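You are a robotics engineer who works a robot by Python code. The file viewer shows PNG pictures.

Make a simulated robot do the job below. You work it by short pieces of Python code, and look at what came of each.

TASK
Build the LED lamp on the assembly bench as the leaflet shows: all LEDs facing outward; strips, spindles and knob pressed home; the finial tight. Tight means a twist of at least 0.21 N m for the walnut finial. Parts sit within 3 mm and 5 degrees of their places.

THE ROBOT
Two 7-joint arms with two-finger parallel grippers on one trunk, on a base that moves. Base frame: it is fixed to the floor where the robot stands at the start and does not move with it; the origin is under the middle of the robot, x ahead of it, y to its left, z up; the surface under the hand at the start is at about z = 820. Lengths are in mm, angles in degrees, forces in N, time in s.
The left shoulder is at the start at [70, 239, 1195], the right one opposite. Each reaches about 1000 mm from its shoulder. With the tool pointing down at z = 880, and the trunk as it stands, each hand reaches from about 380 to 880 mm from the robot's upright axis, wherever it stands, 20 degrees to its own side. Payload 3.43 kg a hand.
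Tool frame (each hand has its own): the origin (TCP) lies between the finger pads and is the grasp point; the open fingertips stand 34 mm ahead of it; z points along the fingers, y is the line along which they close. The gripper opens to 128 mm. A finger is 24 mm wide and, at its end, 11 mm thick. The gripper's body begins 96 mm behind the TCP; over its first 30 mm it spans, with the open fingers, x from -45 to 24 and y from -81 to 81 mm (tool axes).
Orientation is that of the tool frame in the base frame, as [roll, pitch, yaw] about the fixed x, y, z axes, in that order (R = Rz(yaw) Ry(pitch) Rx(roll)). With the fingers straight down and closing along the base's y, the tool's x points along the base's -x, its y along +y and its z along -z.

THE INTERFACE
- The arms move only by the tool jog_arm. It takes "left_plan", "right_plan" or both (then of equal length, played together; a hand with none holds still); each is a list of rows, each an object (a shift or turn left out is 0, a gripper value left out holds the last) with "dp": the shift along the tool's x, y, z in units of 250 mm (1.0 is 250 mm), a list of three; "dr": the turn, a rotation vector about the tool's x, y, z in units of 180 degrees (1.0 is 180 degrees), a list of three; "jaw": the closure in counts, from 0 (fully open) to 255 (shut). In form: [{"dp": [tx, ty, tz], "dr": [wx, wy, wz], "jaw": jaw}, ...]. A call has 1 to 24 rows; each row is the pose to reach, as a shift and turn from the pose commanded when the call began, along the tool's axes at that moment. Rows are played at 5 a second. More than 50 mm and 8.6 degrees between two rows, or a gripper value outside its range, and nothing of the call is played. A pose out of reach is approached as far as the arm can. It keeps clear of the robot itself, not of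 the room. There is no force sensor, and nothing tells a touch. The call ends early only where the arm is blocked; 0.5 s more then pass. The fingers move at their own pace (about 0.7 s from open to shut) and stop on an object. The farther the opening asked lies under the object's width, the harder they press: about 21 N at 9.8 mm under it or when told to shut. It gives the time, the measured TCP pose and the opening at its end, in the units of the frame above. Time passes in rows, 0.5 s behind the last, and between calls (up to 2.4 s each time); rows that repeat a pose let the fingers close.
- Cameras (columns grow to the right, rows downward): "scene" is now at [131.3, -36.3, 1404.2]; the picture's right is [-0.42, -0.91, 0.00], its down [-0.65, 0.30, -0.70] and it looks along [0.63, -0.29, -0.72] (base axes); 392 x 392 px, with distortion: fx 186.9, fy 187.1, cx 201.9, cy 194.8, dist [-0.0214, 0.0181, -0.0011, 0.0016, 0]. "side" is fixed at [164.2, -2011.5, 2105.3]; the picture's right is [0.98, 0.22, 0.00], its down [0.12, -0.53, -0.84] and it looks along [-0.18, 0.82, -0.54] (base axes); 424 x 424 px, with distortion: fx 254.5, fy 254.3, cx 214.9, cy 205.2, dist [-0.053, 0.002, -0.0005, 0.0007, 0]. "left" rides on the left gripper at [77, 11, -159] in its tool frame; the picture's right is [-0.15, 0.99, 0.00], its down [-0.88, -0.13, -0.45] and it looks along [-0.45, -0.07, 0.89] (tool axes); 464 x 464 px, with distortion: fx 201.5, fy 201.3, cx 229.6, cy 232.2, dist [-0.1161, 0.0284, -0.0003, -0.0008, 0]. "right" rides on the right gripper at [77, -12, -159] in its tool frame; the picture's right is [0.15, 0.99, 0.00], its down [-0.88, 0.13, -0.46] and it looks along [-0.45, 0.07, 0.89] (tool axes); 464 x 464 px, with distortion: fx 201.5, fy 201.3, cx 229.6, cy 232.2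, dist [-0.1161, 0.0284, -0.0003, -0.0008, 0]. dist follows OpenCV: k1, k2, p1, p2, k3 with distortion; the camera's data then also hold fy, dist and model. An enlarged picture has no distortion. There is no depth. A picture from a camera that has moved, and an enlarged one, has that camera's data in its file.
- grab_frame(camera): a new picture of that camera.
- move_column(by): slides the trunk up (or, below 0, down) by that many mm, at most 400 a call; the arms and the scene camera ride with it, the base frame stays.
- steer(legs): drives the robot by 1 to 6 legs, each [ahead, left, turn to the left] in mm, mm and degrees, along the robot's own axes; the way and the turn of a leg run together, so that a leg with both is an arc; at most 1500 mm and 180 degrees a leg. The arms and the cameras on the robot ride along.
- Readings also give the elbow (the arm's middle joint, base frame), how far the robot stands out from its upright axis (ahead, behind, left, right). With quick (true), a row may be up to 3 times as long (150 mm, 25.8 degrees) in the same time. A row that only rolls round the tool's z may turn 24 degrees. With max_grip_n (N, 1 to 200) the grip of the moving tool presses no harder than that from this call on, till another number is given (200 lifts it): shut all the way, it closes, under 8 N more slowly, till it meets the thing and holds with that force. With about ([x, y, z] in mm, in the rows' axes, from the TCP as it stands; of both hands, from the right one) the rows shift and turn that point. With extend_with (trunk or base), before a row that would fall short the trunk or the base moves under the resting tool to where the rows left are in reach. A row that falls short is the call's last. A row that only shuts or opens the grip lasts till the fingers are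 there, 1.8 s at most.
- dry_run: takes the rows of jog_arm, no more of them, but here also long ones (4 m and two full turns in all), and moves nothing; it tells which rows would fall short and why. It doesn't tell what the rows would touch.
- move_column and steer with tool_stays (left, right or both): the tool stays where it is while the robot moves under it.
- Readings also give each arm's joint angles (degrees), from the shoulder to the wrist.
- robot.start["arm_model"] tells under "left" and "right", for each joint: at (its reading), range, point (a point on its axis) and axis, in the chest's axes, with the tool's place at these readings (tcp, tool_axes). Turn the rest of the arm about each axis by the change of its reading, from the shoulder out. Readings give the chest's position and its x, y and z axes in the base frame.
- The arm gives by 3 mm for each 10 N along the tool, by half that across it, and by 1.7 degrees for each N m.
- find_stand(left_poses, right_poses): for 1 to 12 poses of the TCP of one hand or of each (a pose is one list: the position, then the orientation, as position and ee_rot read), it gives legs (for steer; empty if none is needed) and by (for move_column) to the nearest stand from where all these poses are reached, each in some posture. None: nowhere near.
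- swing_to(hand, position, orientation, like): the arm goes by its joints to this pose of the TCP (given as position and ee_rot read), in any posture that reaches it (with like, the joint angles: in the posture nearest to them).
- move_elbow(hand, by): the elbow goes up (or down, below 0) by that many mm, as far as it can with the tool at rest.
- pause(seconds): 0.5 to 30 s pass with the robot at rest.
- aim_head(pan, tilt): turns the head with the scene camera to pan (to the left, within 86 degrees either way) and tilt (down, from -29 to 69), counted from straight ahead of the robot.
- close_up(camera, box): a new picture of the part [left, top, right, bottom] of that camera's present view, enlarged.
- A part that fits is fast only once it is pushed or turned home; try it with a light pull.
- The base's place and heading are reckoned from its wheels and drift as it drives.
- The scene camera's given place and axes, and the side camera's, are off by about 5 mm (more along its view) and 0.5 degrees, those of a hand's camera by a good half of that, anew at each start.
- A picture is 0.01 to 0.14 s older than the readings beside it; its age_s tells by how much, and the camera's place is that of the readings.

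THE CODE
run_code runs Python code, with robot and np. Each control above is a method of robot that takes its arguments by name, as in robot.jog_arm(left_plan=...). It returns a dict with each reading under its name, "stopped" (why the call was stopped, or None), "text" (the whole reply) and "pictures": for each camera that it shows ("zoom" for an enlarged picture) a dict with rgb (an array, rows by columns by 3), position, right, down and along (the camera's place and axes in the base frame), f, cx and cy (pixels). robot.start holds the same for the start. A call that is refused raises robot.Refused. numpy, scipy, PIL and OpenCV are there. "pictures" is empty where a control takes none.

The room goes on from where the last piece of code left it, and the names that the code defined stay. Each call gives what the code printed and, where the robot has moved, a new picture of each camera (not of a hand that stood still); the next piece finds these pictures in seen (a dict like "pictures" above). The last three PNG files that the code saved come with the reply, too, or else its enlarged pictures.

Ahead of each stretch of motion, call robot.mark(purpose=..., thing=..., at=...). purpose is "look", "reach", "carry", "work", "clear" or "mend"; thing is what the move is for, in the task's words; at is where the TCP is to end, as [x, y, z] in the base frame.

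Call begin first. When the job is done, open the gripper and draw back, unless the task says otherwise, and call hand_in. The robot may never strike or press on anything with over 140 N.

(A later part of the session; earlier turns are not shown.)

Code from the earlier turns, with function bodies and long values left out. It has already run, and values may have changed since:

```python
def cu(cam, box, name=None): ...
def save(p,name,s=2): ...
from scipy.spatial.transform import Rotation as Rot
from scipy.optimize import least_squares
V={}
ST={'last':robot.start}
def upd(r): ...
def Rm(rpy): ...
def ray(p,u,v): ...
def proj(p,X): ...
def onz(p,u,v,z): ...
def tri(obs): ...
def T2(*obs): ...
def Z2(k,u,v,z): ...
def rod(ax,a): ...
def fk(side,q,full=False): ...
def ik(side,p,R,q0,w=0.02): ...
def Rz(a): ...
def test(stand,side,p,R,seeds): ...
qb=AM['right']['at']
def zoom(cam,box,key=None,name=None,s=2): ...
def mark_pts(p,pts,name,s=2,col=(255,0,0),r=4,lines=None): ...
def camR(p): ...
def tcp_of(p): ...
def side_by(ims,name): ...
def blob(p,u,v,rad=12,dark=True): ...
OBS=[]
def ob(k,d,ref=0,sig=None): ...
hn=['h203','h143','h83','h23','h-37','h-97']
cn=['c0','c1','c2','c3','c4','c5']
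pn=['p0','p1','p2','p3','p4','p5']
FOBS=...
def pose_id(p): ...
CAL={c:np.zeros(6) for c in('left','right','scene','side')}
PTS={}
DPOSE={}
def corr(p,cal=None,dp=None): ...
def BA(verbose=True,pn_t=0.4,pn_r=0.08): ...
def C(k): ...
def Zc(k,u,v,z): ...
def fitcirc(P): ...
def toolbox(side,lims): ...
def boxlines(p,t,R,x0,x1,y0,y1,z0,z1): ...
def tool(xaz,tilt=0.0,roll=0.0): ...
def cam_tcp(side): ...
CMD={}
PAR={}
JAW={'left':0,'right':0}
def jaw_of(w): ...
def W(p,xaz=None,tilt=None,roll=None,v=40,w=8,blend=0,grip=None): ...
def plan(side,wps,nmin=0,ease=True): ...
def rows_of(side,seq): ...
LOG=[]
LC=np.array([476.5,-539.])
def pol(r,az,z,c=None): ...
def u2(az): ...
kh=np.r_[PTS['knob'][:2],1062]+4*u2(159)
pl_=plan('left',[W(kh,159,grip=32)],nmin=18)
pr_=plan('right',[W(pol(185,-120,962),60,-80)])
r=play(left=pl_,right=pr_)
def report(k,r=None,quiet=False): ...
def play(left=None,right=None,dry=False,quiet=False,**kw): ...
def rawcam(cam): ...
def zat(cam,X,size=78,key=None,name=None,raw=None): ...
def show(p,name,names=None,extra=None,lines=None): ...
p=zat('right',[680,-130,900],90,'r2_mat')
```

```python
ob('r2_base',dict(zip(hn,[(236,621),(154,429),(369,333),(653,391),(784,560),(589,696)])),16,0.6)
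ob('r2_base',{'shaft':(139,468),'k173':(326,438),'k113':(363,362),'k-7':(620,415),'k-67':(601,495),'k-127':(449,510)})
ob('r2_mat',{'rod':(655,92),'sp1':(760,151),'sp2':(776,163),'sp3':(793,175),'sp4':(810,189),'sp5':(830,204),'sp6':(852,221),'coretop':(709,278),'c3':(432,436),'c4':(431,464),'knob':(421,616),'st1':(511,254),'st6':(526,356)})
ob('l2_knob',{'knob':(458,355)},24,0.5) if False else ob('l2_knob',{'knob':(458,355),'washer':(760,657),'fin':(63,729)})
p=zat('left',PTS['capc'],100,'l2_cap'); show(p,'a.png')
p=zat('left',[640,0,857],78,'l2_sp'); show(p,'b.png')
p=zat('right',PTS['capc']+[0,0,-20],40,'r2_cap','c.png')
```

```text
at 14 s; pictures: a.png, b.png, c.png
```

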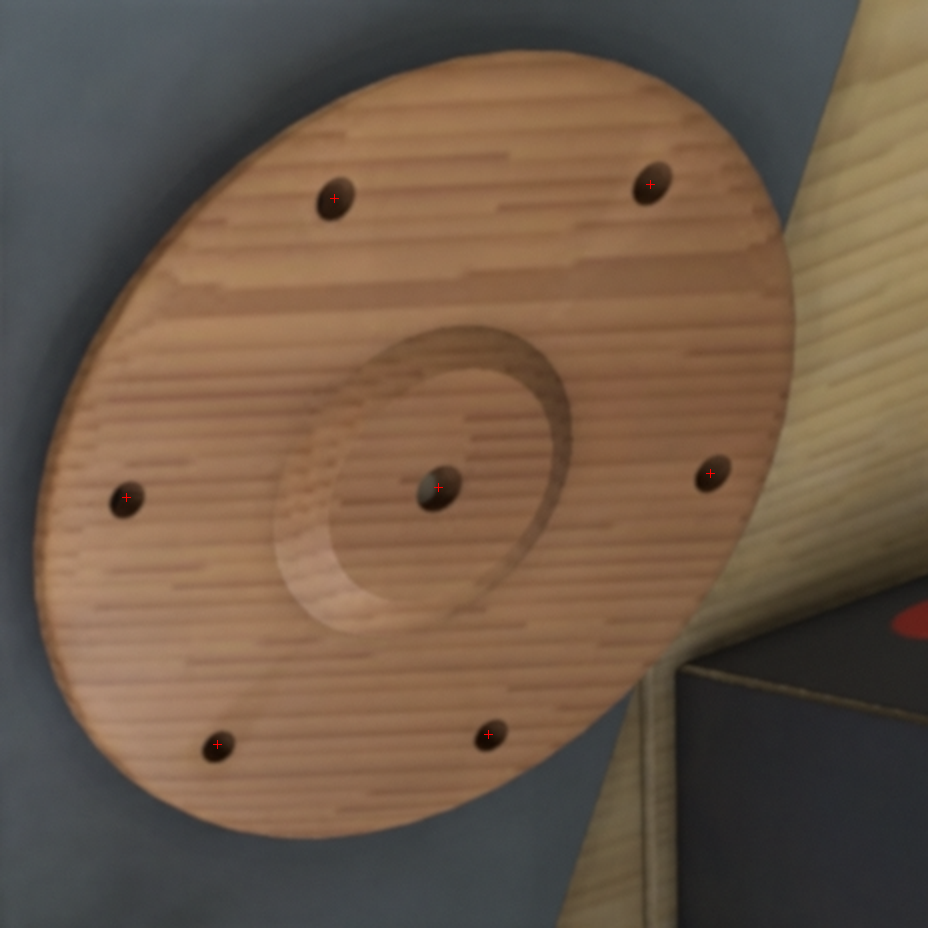

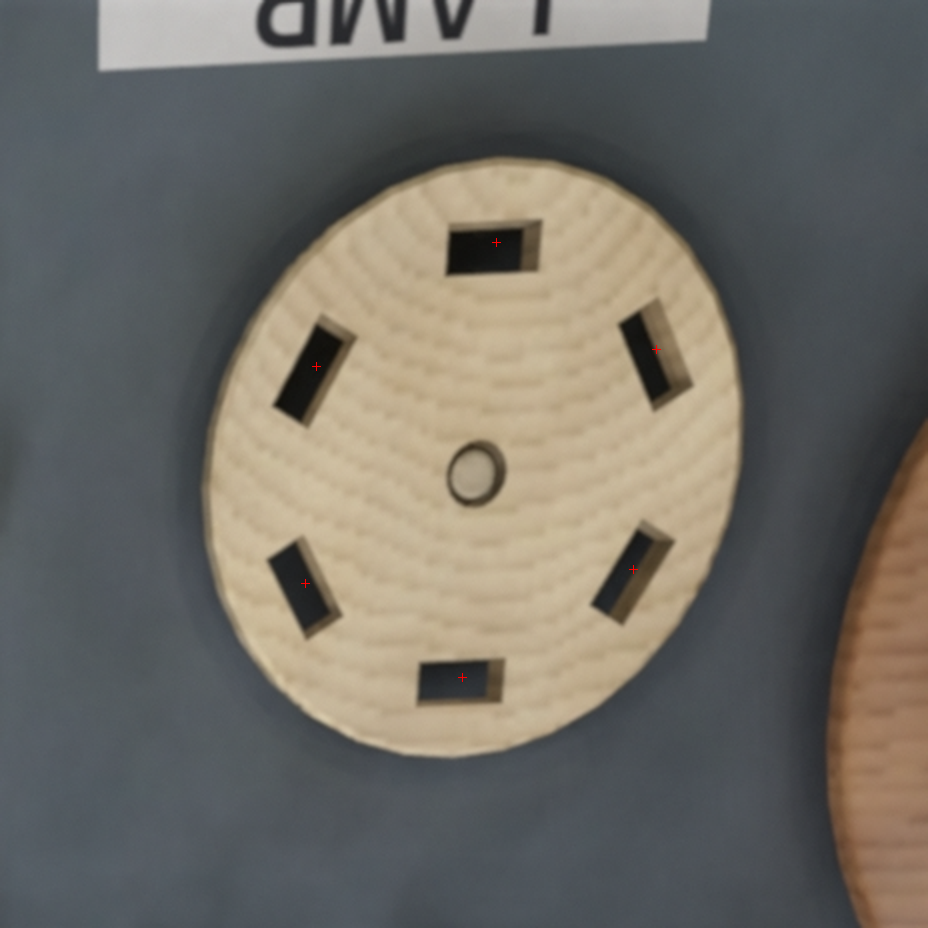

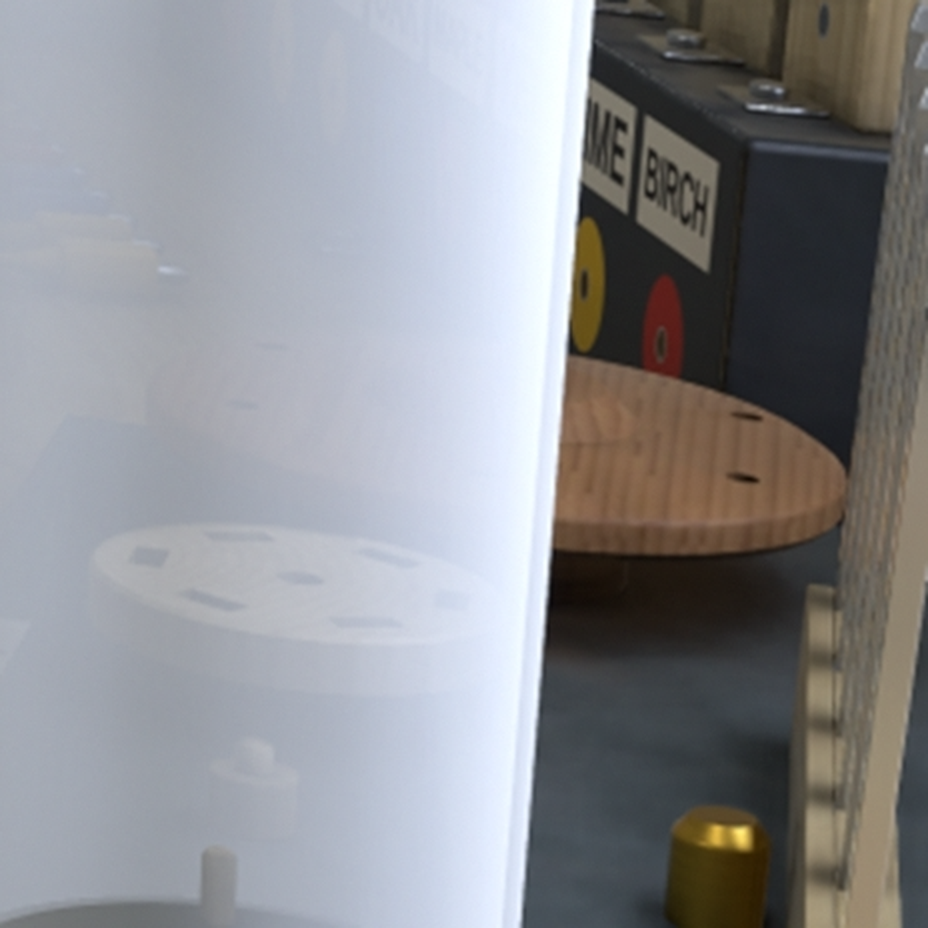

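```python
ob('l2_cap',dict(zip(cn,[(335,198),(651,183),(712,473),(490,735),(218,746),(127,499)])),17,0.6); ob('l2_cap',{'capc':(439,488)})
ob('l2_sp',dict(zip(pn,[(494,247),(655,354),(633,573),(461,681),(304,587),(315,370)])))
def BA(verbose=True,pn_t=0.7,pn_r=0.15,skip=()):
    names=sorted({o[1] for o in OBS}); names=[n for n in names if n not in skip and len({pose_id(V[o[0]]) for o in OBS if o[1]==n})>1]
    obs=[o for o in OBS if o[1] in names]; views=sorted({o[0] for o in obs}); ids=sorted({pose_id(V[k]) for k in views})
    for n in names:
        if n not in PTS: PTS[n]=tri([(corr(V[o[0]]),o[2],o[3]) for o in obs if o[1]==n])[0]
    cams=['left','right','scene','side']; ni=len(ids)
    x0=np.r_[np.concatenate([CAL[c] for c in cams]),CAL['ep0'],CAL['pad'],np.concatenate([DPOSE.get(i,np.zeros(6)) for i in ids]),np.concatenate([PTS[n] for n in names])]
    vi=np.array([views.index(o[0]) for o in obs]); pi=np.array([names.index(o[1]) for o in obs]); uv=np.array([o[2:4] for o in obs]); sg=np.array([o[4] for o in obs])
    R0=np.array([camR(V[k]) for k in views]); t0=np.array([V[k]['position'] for k in views]); ci=np.array([cams.index(V[k]['cam']) for k in views]); ii=np.array([ids.index(pose_id(V[k])) for k in views])
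    e0=np.array([V[k].get('epoch',1)==0 or V[k]['cam']=='side' for k in views]); F=np.array([V[k]['f'] for k in views]); CC=np.array([[V[k]['cx'],V[k]['cy']] for k in views])
    FB=[(cams.index(V[k]['cam']),camR(V[k]),np.array(V[k]['position']),tcp_of(V[k]),sxy,np.array(w)/2-.25,V[k]['f'],np.array([V[k]['cx'],V[k]['cy']])) for k,sxy,w in FOBS]
    def res(x):
        c=x[:24].reshape(4,6); e=x[24:27]; pd=x[27:30]; dp=x[30:30+6*ni].reshape(-1,6); P=x[30+6*ni:].reshape(-1,3)
        Rc=Rot.from_rotvec(np.radians(c[:,3:])).as_matrix(); Rd=Rot.from_rotvec(np.radians(dp[:,3:])).as_matrix()
        t=t0+np.einsum('nij,nj->ni',R0,c[ci,:3])+dp[ii,:3]; R=Rd[ii]@R0@Rc[ci]; Q=Rz(e[2])
        t[e0]=t[e0]@Q.T+[e[0],e[1],0]; R[e0]=Q@R[e0]
        X=np.einsum('nji,nj->ni',R[vi],P[pi]-t[vi]); out=[((CC[vi]+F[vi,None]*X[:,:2]/X[:,2:]-uv)/sg[:,None]).ravel()]
        for j,Rk,tk,(tt,Rt),(sx,sy),w,f,cc in FB:
            X=(Rk@Rc[j]).T@(tt+Rt@np.array([sx*(12+pd[0]),sy*(64.7+pd[1]),34+pd[2]])-tk-Rk@c[j,:3]); out.append((cc+f*X[:2]/X[2]-w)/1.5)
        out+=[(c/np.array([[2.5]*3+[.2]*3]*2+[[4,4,6]+[.4]*3]*2)).ravel(),e/[4,4,.4],pd/[.5,.7,.7],(dp/np.r_[[pn_t]*3,[pn_r]*3]).ravel()]
        return np.concatenate(out)
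    s=least_squares(res,x0,loss='soft_l1',f_scale=2,max_nfev=60,x_scale='jac'); x=s.x
    for i,c in enumerate(cams): CAL[c]=x[6*i:6*i+6]
    CAL['ep0']=x[24:27]; CAL['pad']=x[27:30]; dp=x[30:30+6*ni].reshape(-1,6)
    DPOSE.update(dict(zip(ids,dp))); PTS.update(dict(zip(names,x[30+6*ni:].reshape(-1,3))))
    if verbose:
        print('cost',round(s.cost,1),len(s.fun),s.nfev); print(CAL)
        if verbose>1:
            for i,d in zip(ids,dp): print(i[0],np.array(i[1:]),d)
        for o in obs:
            e=proj(corr(V[o[0]]),PTS[o[1]])[0]-o[2:4]
            if np.linalg.norm(e)/o[4]>3: print('big',o[0],o[1],e)
    return s
s=BA(2)
for n in PTS: print(n,PTS[n])
kz=PTS['knob'][2]
print('knob dia',np.linalg.norm(Zc('l2_knob',409,347,kz-3)-Zc('l2_knob',509,347,kz-3)))
print('rack front bottom',Zc('l2_knob',200,417,829),Zc('l2_knob',800,391,829),'top',[Zc('l2_knob',460,443,z) for z in (855,860,865)])
print('shade rim',[Zc('l2_knob',u,v,986) for u,v in [(155,30),(130,150),(90,205)]])
```

```text
cost 36.3 550 18
{'left': array([ 2.44, -1.87,  6.84,  0.05,  0.11,  0.17]), 'right': array([-1.03, -0.66,  1.37, -0.03, -0.17,  0.05]), 'scene': array([ 2.46,  4.01, -1.76, -0.04,  0.08, -0.24]), 'side': array([-0.82,  0.29, -5.51, -0.07,  0.11,  0.07]), 'ep0': array([ 1.74, -1.47, -0.39]), 'pad': array([-0.13,  0.8 , -0.13])}
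left [ 427.6 -356.  1444. ] [-0.27  0.08  0.06  0.1  -0.   -0.01]
left [ 439.6   90.1 1345.4] [-0.11 -0.23 -0.21  0.03  0.04 -0.08]
left [ 598.5  -77.1 1222.2] [ 0.03  0.26 -0.28  0.    0.03 -0.11]
right [ 207.5 -777.7 1350.2] [ 0.17 -0.31 -0.35  0.   -0.04 -0.09]
right [ 303.8 -816.3 1066.2] [-0.15  0.12  0.43 -0.08 -0.04  0.14]
right [ 419.1 -386.3 1248.3] [ 0.39  0.28  0.4   0.01  0.01 -0.05]
scene [  94.4 -339.4 1504.2] [ 0.17 -0.11 -0.26 -0.02  0.01  0.02]
scene [ 128.1   40.4 1405.1] [ 0.02 -0.12 -0.03  0.01 -0.02 -0.06]
scene [ 131.4  -37.  1404.8] [-0.23  0.09  0.23  0.01  0.03  0.05]
side [  164.2 -2011.5  2105.3] [-0.01 -0.07  0.03 -0.01 -0.   -0.02]
c0 [669.21 108.43 862.01]
c1 [697.19 162.78 862.04]
c2 [758.07 165.65 862.28]
c3 [791.06 114.25 862.25]
c4 [763.12  60.01 862.12]
c5 [702.1   57.07 862.15]
capc [730.13 111.57 868.72]
coretop [849.05 -18.03 959.2 ]
fin [ 689.9  -212.55  875.14]
h-37 [ 525.67 -576.81  855.13]
h-97 [ 469.2  -599.98  855.07]
h143 [ 429.03 -502.18  855.24]
h203 [ 420.92 -562.65  855.11]
h23 [ 533.79 -516.3   855.25]
h83 [ 485.47 -478.98  855.32]
k-127 [ 459.71 -562.37  870.22]
k-67 [ 487.98 -566.97  870.7 ]
k-7 [ 506.07 -543.21  870.08]
k113 [ 466.41 -512.69  870.2 ]
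k173 [ 448.38 -535.52  870.22]
k53 [ 495.22 -516.3   869.53]
knob [ 672.08 -119.29  848.06]
matA [ 466.04 -173.88  827.31]
p0 [615.69  18.35 855.16]
p1 [639.95  33.92 855.26]
p2 [666.1   20.84 854.68]
p3 [667.2   -8.18 855.1 ]
p4 [642.79 -24.05 854.98]
p5 [617.03 -10.61 854.95]
rod [ 477.22 -539.5  1051.44]
shaft [ 414.85 -531.02  867.09]
sp1 [ 825.19  -73.3  1011.64]
sp2 [ 805.2  -113.52 1011.45]
sp3 [ 784.52 -153.55 1011.54]
sp4 [ 764.1  -193.2  1011.46]
sp6 [ 722.57 -273.4  1011.54]
st1 [742.76 -30.51 963.27]
st2 [723.19 -69.95 962.4 ]
st3 [ 701.73 -110.44  963.32]
st4 [ 680.94 -150.63  963.57]
st5 [ 660.47 -190.58  963.2 ]
st6 [ 640.36 -230.07  962.12]
washer [755.7  -98.96 837.1 ]
sp5 [ 743.7  -233.05 1011.55]
knob dia 18.129844927552785
rack front bottom [ 661.55 -170.86  829.  ] [714.11 -68.51 829.  ] top [array([ 684.63, -126.31,  855.  ]), array([ 683.47, -125.6 ,  860.  ]), array([ 682.31, -124.9 ,  865.  ])]
shade rim [array([ 600.34, -113.68,  986.  ]), array([ 608.96, -122.69,  986.  ]), array([ 611.53, -129.67,  986.  ])]
at 14 s; pictures: none, as the robot has not moved
```

```python
LC=PTS['rod'][:2].copy()
bias=np.array([-0.7,1.7,1.0])
kg=np.r_[PTS['knob'][:2],871]+3*u2(159)
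robot.mark(purpose="reach", thing="knob", at=kg.tolist())
r=play(left=plan('left',[W(kg+[0,0,22]-bias,159,grip=30,v=30)]))
def fingerlines(side,p=None,w=None,q=None):
    t,R=(tcp_of(p) if p is not None else (q[:3],tool(*q[3:]))); w=w if w is not None else ST['last'][side+'_grip_width']
    L=[]
    for sg in(-1,1): L.append([t+R@np.array([x,sg*w/2,z]) for x,z in[(12,0),(12,34),(-12,34),(-12,0)]])
    return L
p=zat('left',PTS['knob'],78,'l3_knob'); show(p,'a.png',['knob'],lines=fingerlines('left',p))
p2=zat('right',PTS['knob']+[0,0,70],70,'r3_knob'); show(p2,'b.png',['knob','st3','st4'],lines=fingerlines('left',p))
```

```text
left t 16.3 cmd [ 669.98 -119.91  892.    159.      0.      0.  ] cam-cmd [-1.39  2.51  1.68] [0.09 0.05 0.  ] read-cmd [-1.98  2.11  0.3 ] [ 0.22  0.02 -0.1 ] grip 29.8 q [77.2, 61.4, -98.0, 101.9, -100.5, 72.6, -133.4]
at 16 s; pictures: scene, left, side, a.png, b.png
```

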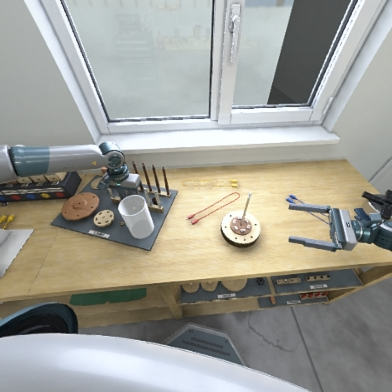

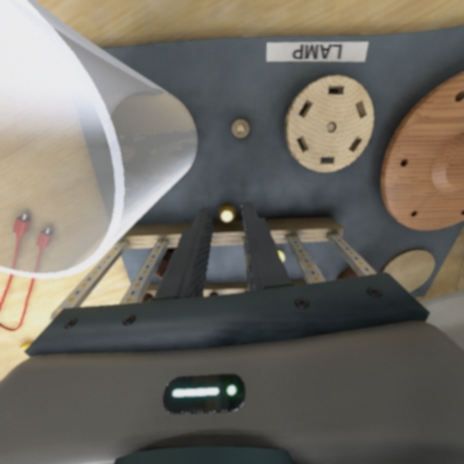

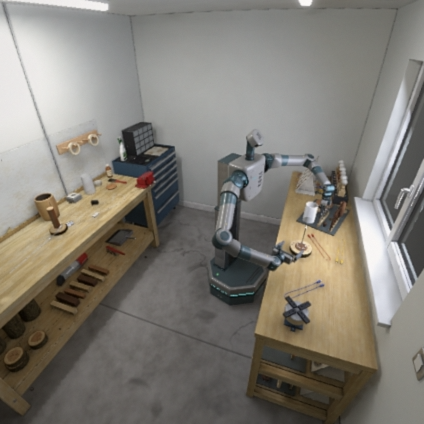

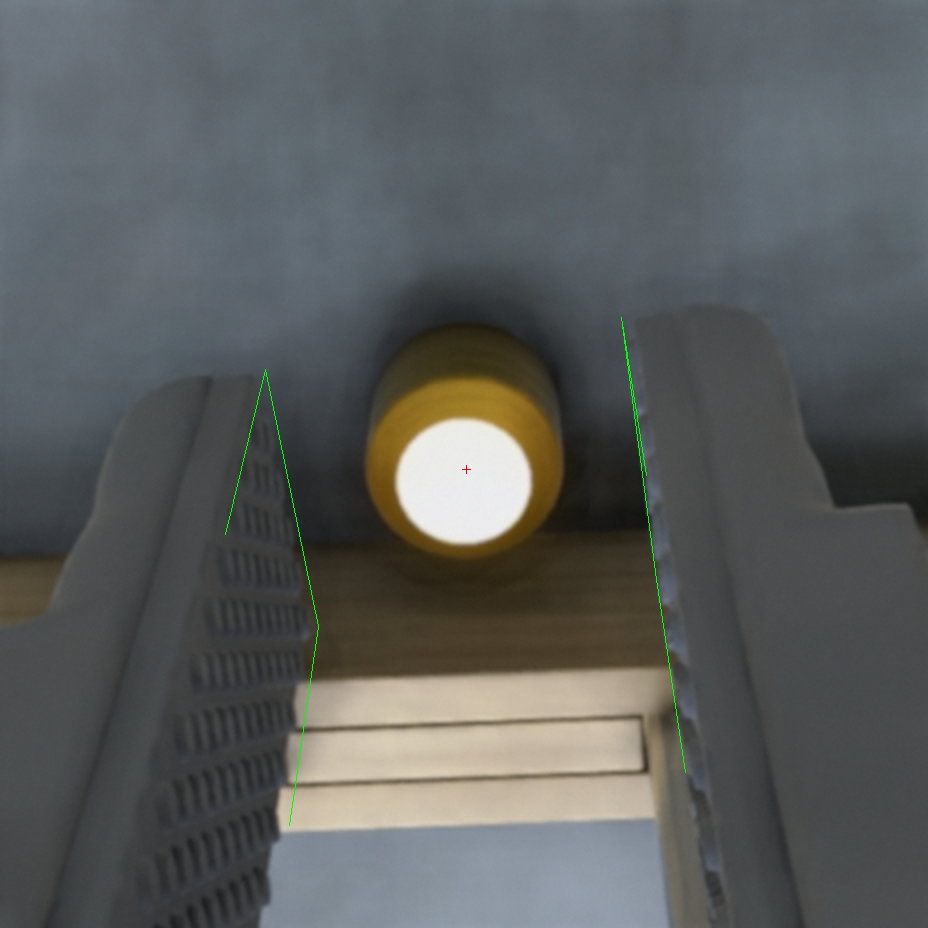

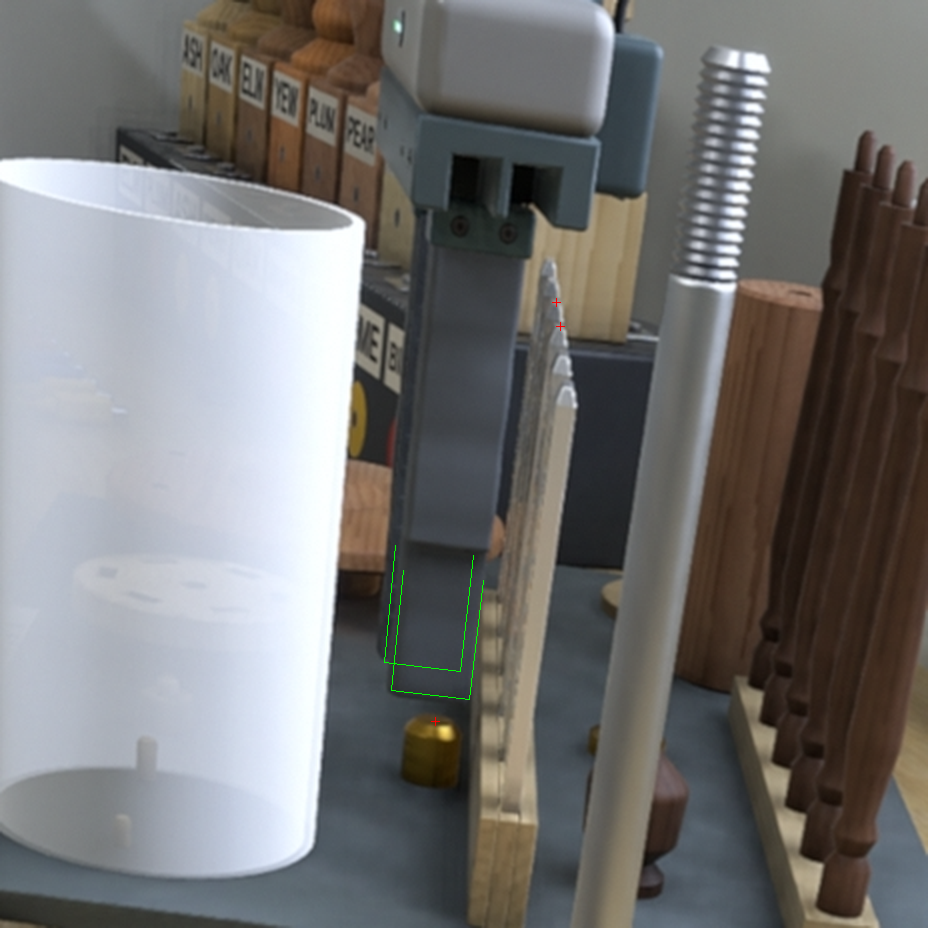

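```python
ob('l3_knob',{'knob':(464,481)},sig=0.6)
kn=Zc('l3_knob',464,481,848); print(kn)
bias=np.array([-1.4,2.5,1.7])
kg=np.r_[kn[:2],870.5]+3.2*u2(159)
def hold(side,n,grip=None):
    return [(PAR[side].copy(),JAW[side] if grip is None else jaw_of(grip))]*n
def then(seq,n,grip=None): return seq+[(seq[-1][0].copy(),seq[-1][1] if grip is None else jaw_of(grip))]*n
robot.mark(purpose="reach", thing="knob", at=kg.tolist())
r=play(left=then(then(plan('left',[W(kg-bias,v=10)]),1),2,0))
p=zat('left',PTS['knob'],78,'l4_knob'); show(p,'a.png',['knob'],lines=fingerlines('left',p))
p2=zat('right',PTS['knob']+[0,0,70],70,'r4_knob'); show(p2,'b.png',['knob','st3','st4'],lines=fingerlines('left',p))
```

```text
[ 672.95 -120.09  848.  ]
left t 18.3 cmd [ 671.36 -121.44  868.8   159.      0.      0.  ] cam-cmd [-2.47  2.19  1.13] [ 0.05  0.11 -0.04] read-cmd [-2.06  1.44 -0.3 ] [ 0.22  0.02 -0.1 ] grip 17.0 q [75.0, 60.2, -98.3, 100.0, -101.7, 70.4, -133.6]
at 18 s; pictures: scene, left, side, a.png, b.png
```

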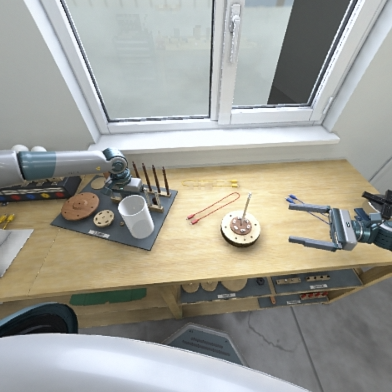

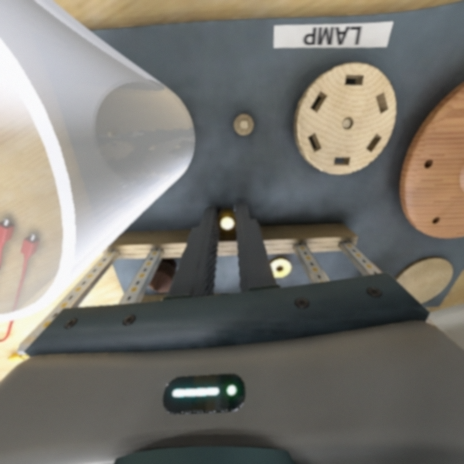

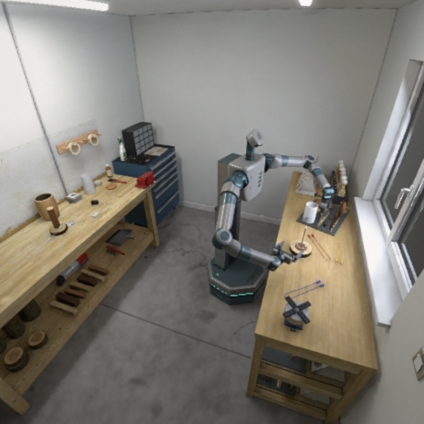

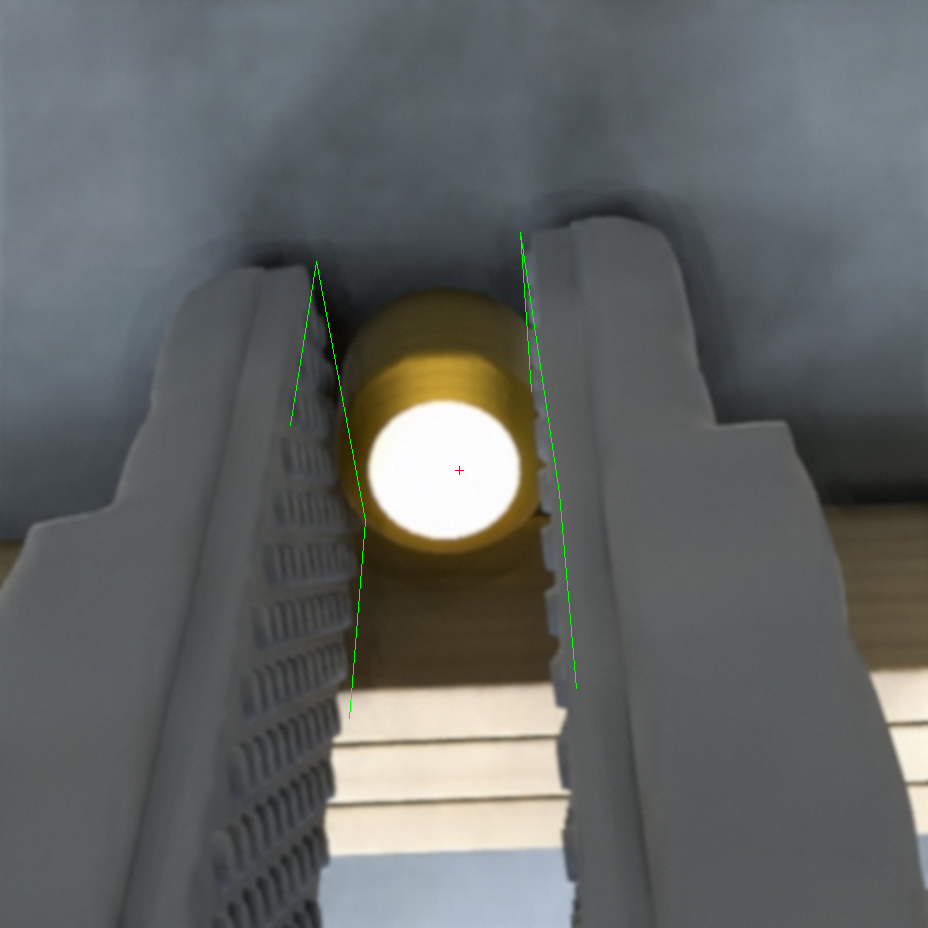

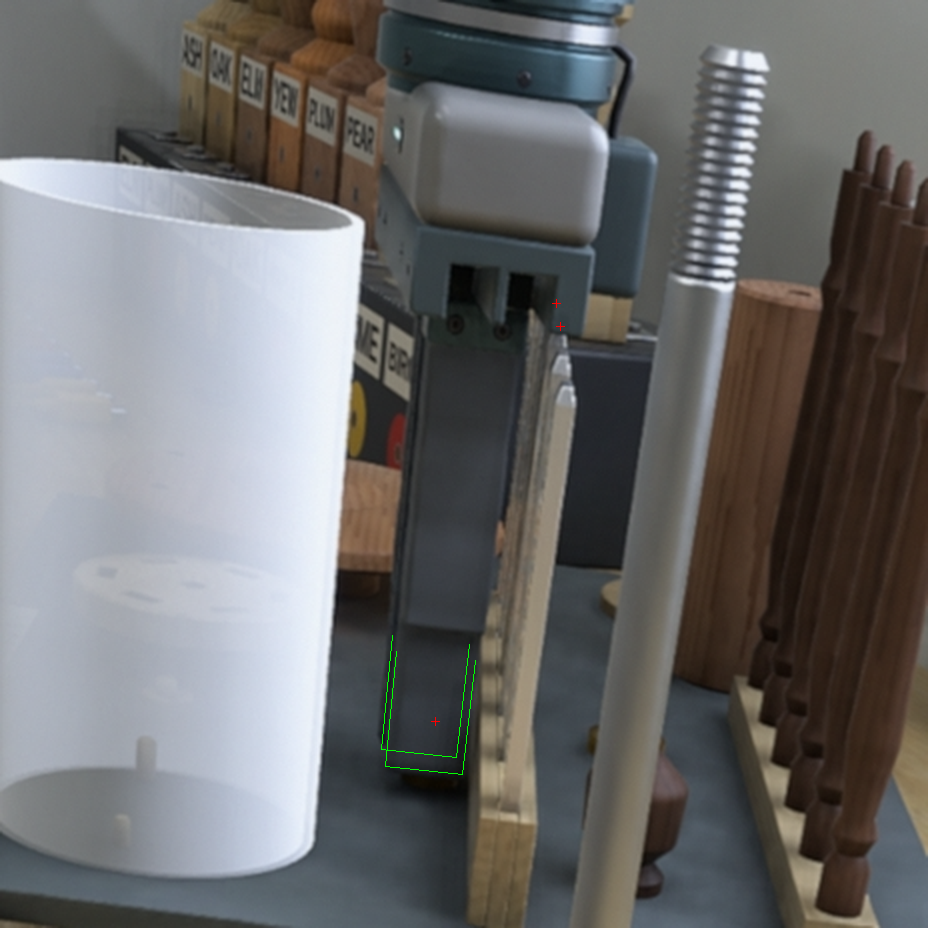

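```python
def in_tool(p,u,v,zt=None,y=None,x=None):
    """point on the pixel ray in the tool frame, at given tool z (or y, x); u,v in 2x pixels"""
    t,R=tcp_of(p); o,d=ray(corr(p,dp=np.zeros(6)),u/2-.25,v/2-.25); o=R.T@(o-t); d=R.T@d
    if zt is not None: return o+d*(zt-o[2])/d[2]
    if y is not None: return o+d*(y-o[1])/d[1]
    return o+d*(x-o[0])/d[0]
kt=in_tool(V['l4_knob'],444,470,22); print(kt)
sh=PTS['shaft']
tg=np.r_[sh[:2],867+9+42.6]-tool(172)@np.r_[kt[:2],0]
robot.mark(purpose="carry", thing="knob", at=(tg-[0,0,20]).tolist())
p0=PAR['left'][:3]
seq=plan('left',[W([p0[0],p0[1],1075],v=40,blend=1.2),W([tg[0]-6,tg[1]+8,1075],172,v=45,blend=2),W(tg+[1,-1.5,0],v=35)])
r=play(left=seq)
p=zat('left',sh,78,'l5'); show(p,'a.png',['shaft','h143','h203'])
p2=zat('right',sh+[0,0,10],60,'r5'); show(p2,'b.png',['shaft'],lines=fingerlines('left',p))
p3=zat('scene',sh+[0,0,10],40,'s5'); show(p3,'c.png',['shaft'],lines=fingerlines('left',p))
```

```text
[-2.87 -0.11 22.  ]
left t 23.5 cmd [ 413.02 -532.02  918.6   172.      0.      0.  ] cam-cmd [-1.92  1.32  2.27] [-0.02  0.26 -0.22] read-cmd [-1.32  1.72  1.2 ] [ 0.04  0.3  -0.2 ] grip 17.0 q [80.8, 7.2, -99.2, 100.7, -100.9, 81.5, -68.2]
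at 23 s; pictures: scene, left, side, a.png, b.png, c.png
```

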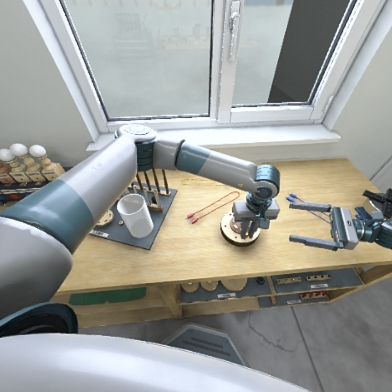

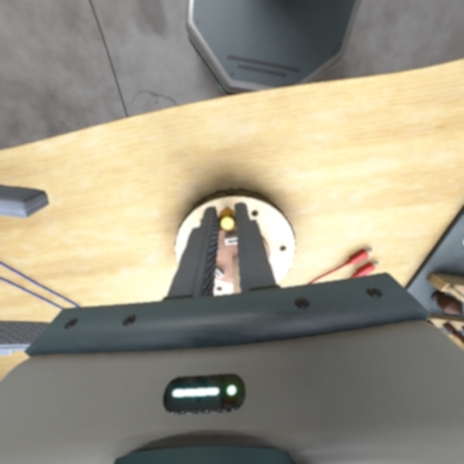

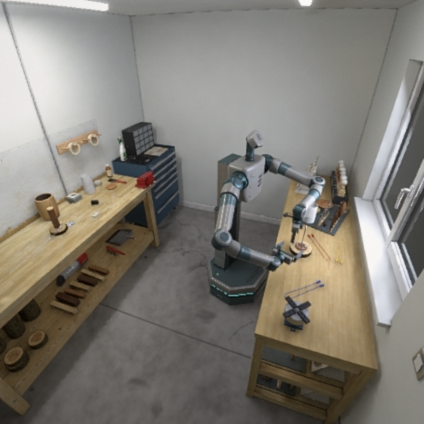

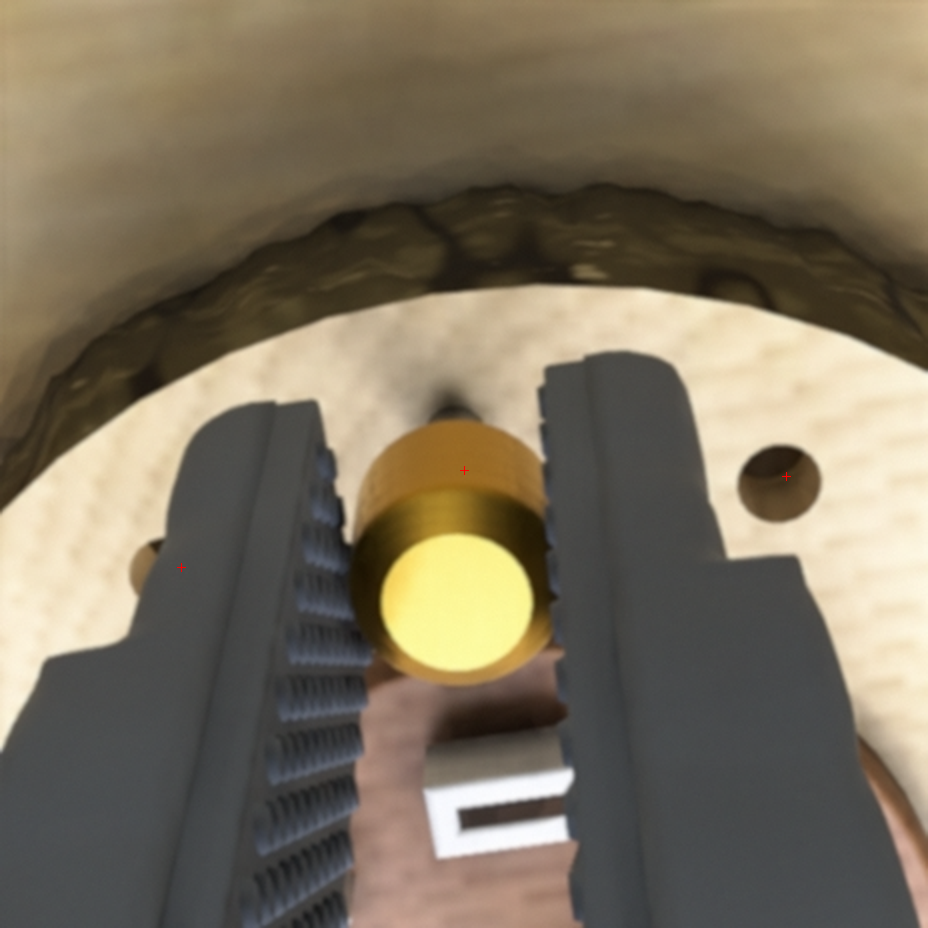

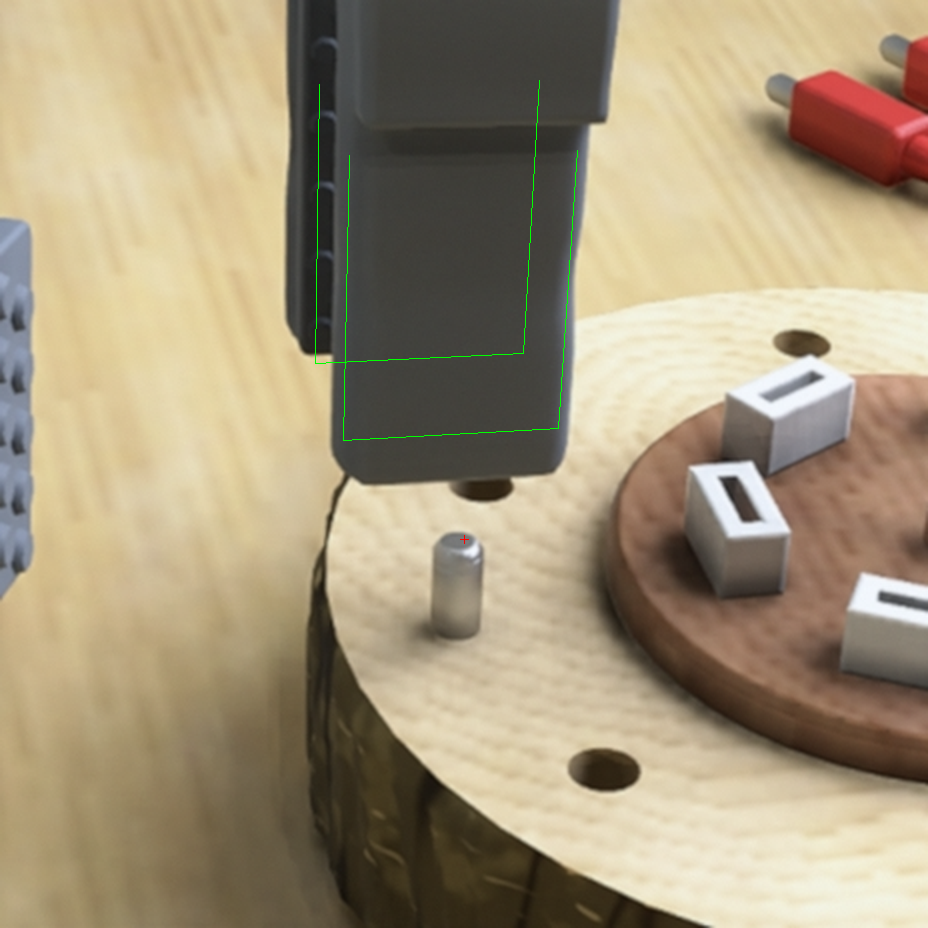

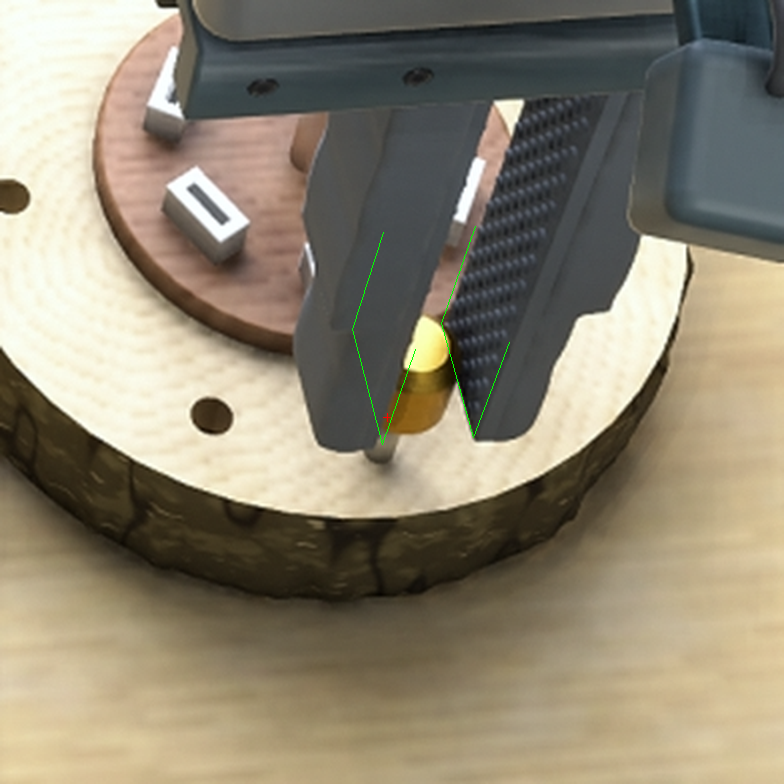

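```python
p=V['l5']; t,R=tcp_of(p)
kt=in_tool(p,457,602,22); print('knob top',kt)
h=Zc('l5',779,483,855.2); print('h143 err',h-PTS['h143'], 'dia',np.linalg.norm(Zc('l5',738,485,855.2)-Zc('l5',821,481,855.2)))
f=Zc('l5',453,405,855.2); print('shaft from its foot',f-3*u2(172), 'model',PTS['shaft']+h-PTS['h143'])
print('knob bottom world',t+R@np.r_[kt[:2],42.6])
# knob bottom front edge check
print(in_tool(p,450,421,42.6))
print('right: shaft',Zc('r5',459,540,867.1), 'foot',Zc('r5',456,628,855.2))
```

```text
knob top [-2.9  -0.04 22.  ]
h143 err [ 0.43 -0.86 -0.04] dia 8.182695643054776
shaft from its foot [ 415.37 -531.87  855.2 ] model [ 415.28 -531.89  867.05]
knob bottom world [ 413.76 -531.16  878.25]
[ 5.05  0.46 42.6 ]
right: shaft [ 414.22 -531.    867.1 ] foot [ 413.96 -531.85  855.2 ]
at 23 s; pictures: none, as the robot has not moved
```

```python
def rel(side,d,v=6,**k): return plan(side,[W(PAR[side][:3]+np.array(d,float),v=v,**k)])
r=play(left=rel('left',[1.55,-0.72,-9.5]))
p=zat('left',sh,78,'l6'); show(p,'a.png',['shaft','h143','h203'])
p2=zat('right',sh+[0,0,10],60,'r6'); show(p2,'b.png',['shaft'],lines=fingerlines('left',p))
u,v=blob(p,*proj(corr(p),PTS['h143'])[0],28); h=onz(corr(p),u,v,855.2); t,R=tcp_of(p)
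print('h143 err',h-PTS['h143'],'shaft - knob',PTS['shaft']+h-PTS['h143']-(t+R@np.r_[kt[:2],42.6]))
```

```text
left t 25.4 cmd [ 414.57 -532.74  909.1   172.      0.      0.  ] cam-cmd [-2.66  1.89  1.28] [-0.06  0.27 -0.19] read-cmd [-1.77  2.34  0.9 ] [ 0.04  0.3  -0.2 ] grip 17.0 q [80.1, 7.2, -99.8, 100.0, -101.7, 80.8, -68.7]
h143 err [-0.63 -0.53 -0.04] shaft - knob [-0.35 -0.22 -0.71]
at 25 s; pictures: scene, left, side, a.png, b.png
```

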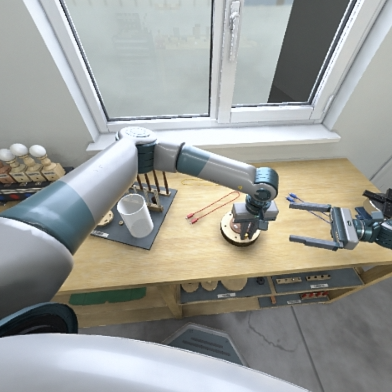

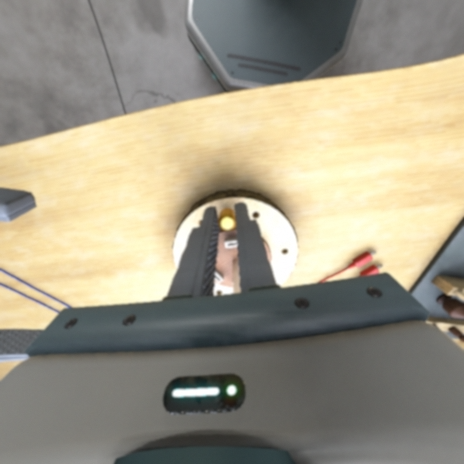

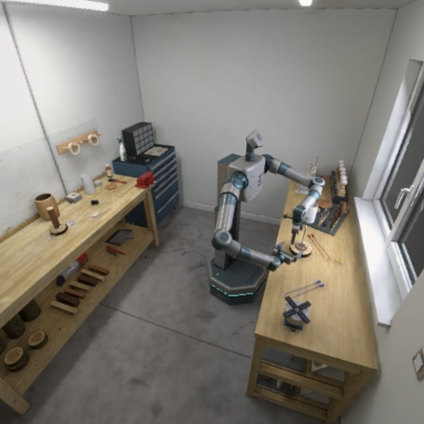

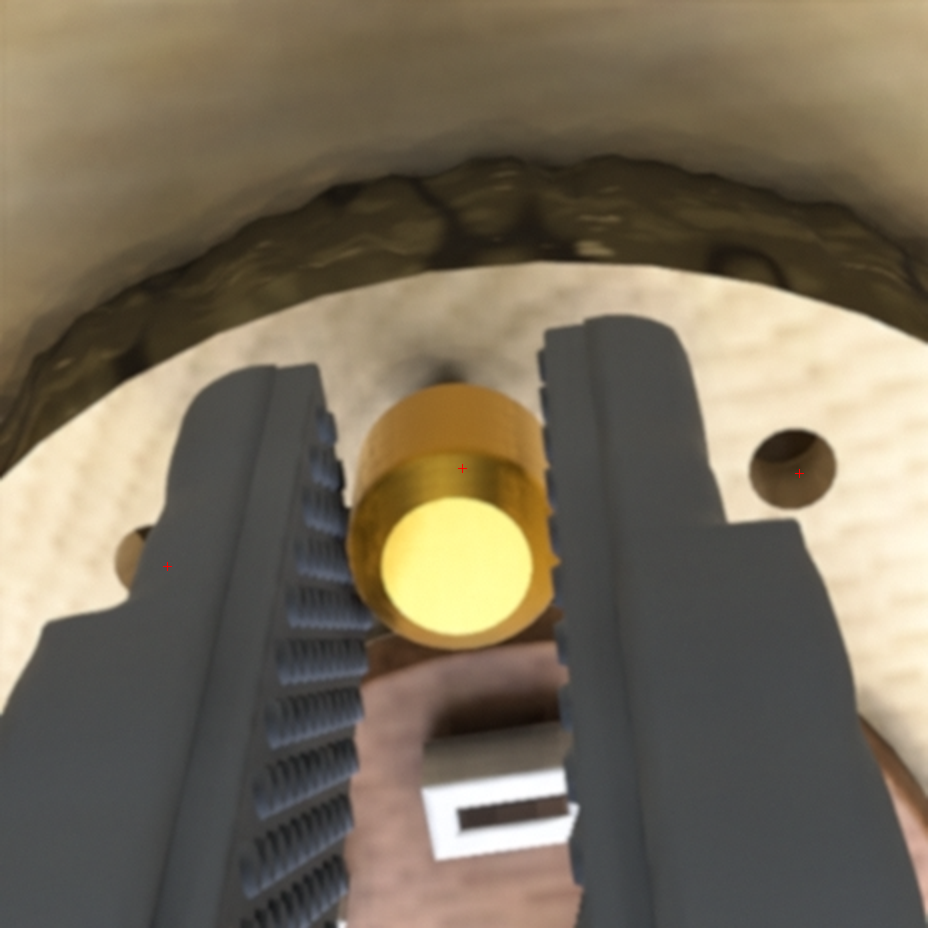

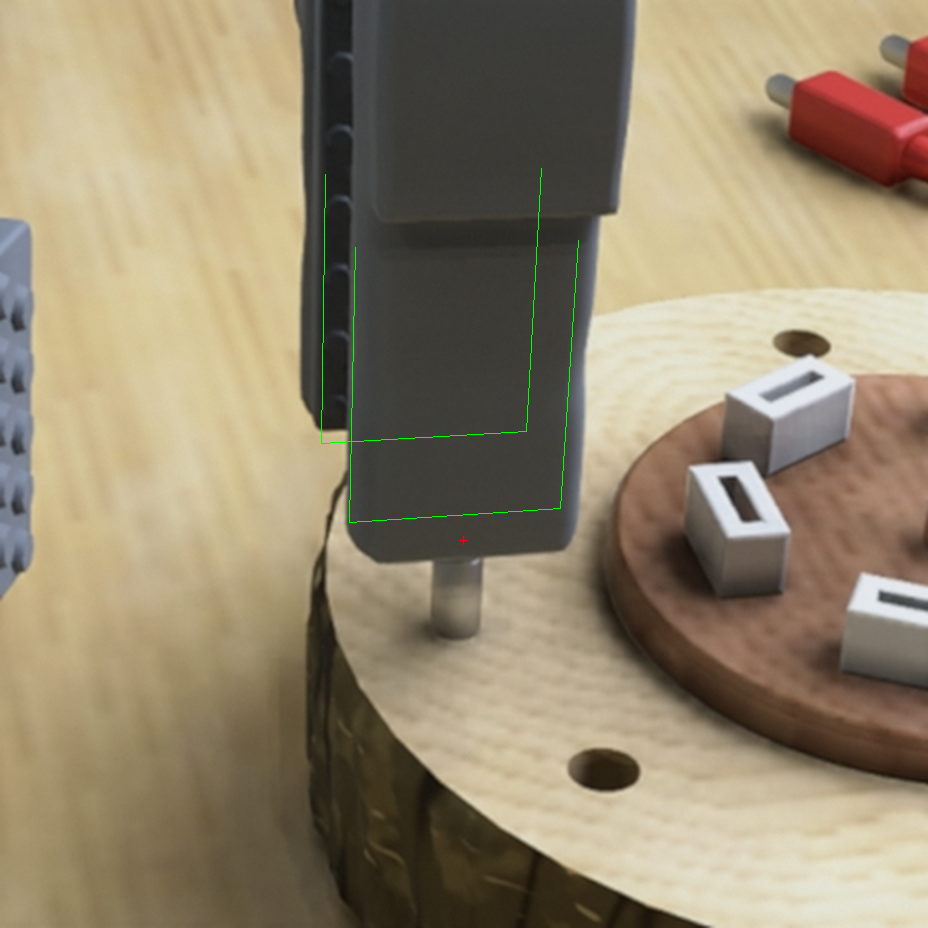

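```python
robot.mark(purpose="work", thing="knob", at=(PAR['left'][:3]+[0,0,-14]).tolist())
r=play(left=then(rel('left',[-0.2,-0.2,-13],v=3),1))
p=zat('left',sh,78,'l7'); show(p,'a.png',['shaft','h143','h203'])
p2=zat('right',sh+[0,0,10],60,'r7'); show(p2,'b.png',['shaft'],lines=fingerlines('left',p))
p3=zat('scene',sh+[0,0,10],40,'s7'); show(p3,'c.png',['shaft'],lines=fingerlines('left',p))
```

```text
left t 27.1 cmd [ 414.37 -532.94  896.1   172.      0.      0.  ] cam-cmd [-0.78  2.07  0.37] [-0.01  0.26 -0.32] read-cmd [-1.37  2.44 -0.7 ] [ 0.04  0.3  -0.2 ] grip 17.0 q [79.0, 7.0, -100.5, 99.2, -102.8, 80.1, -68.9]
at 27 s; pictures: scene, left, side, a.png, b.png, c.png
```

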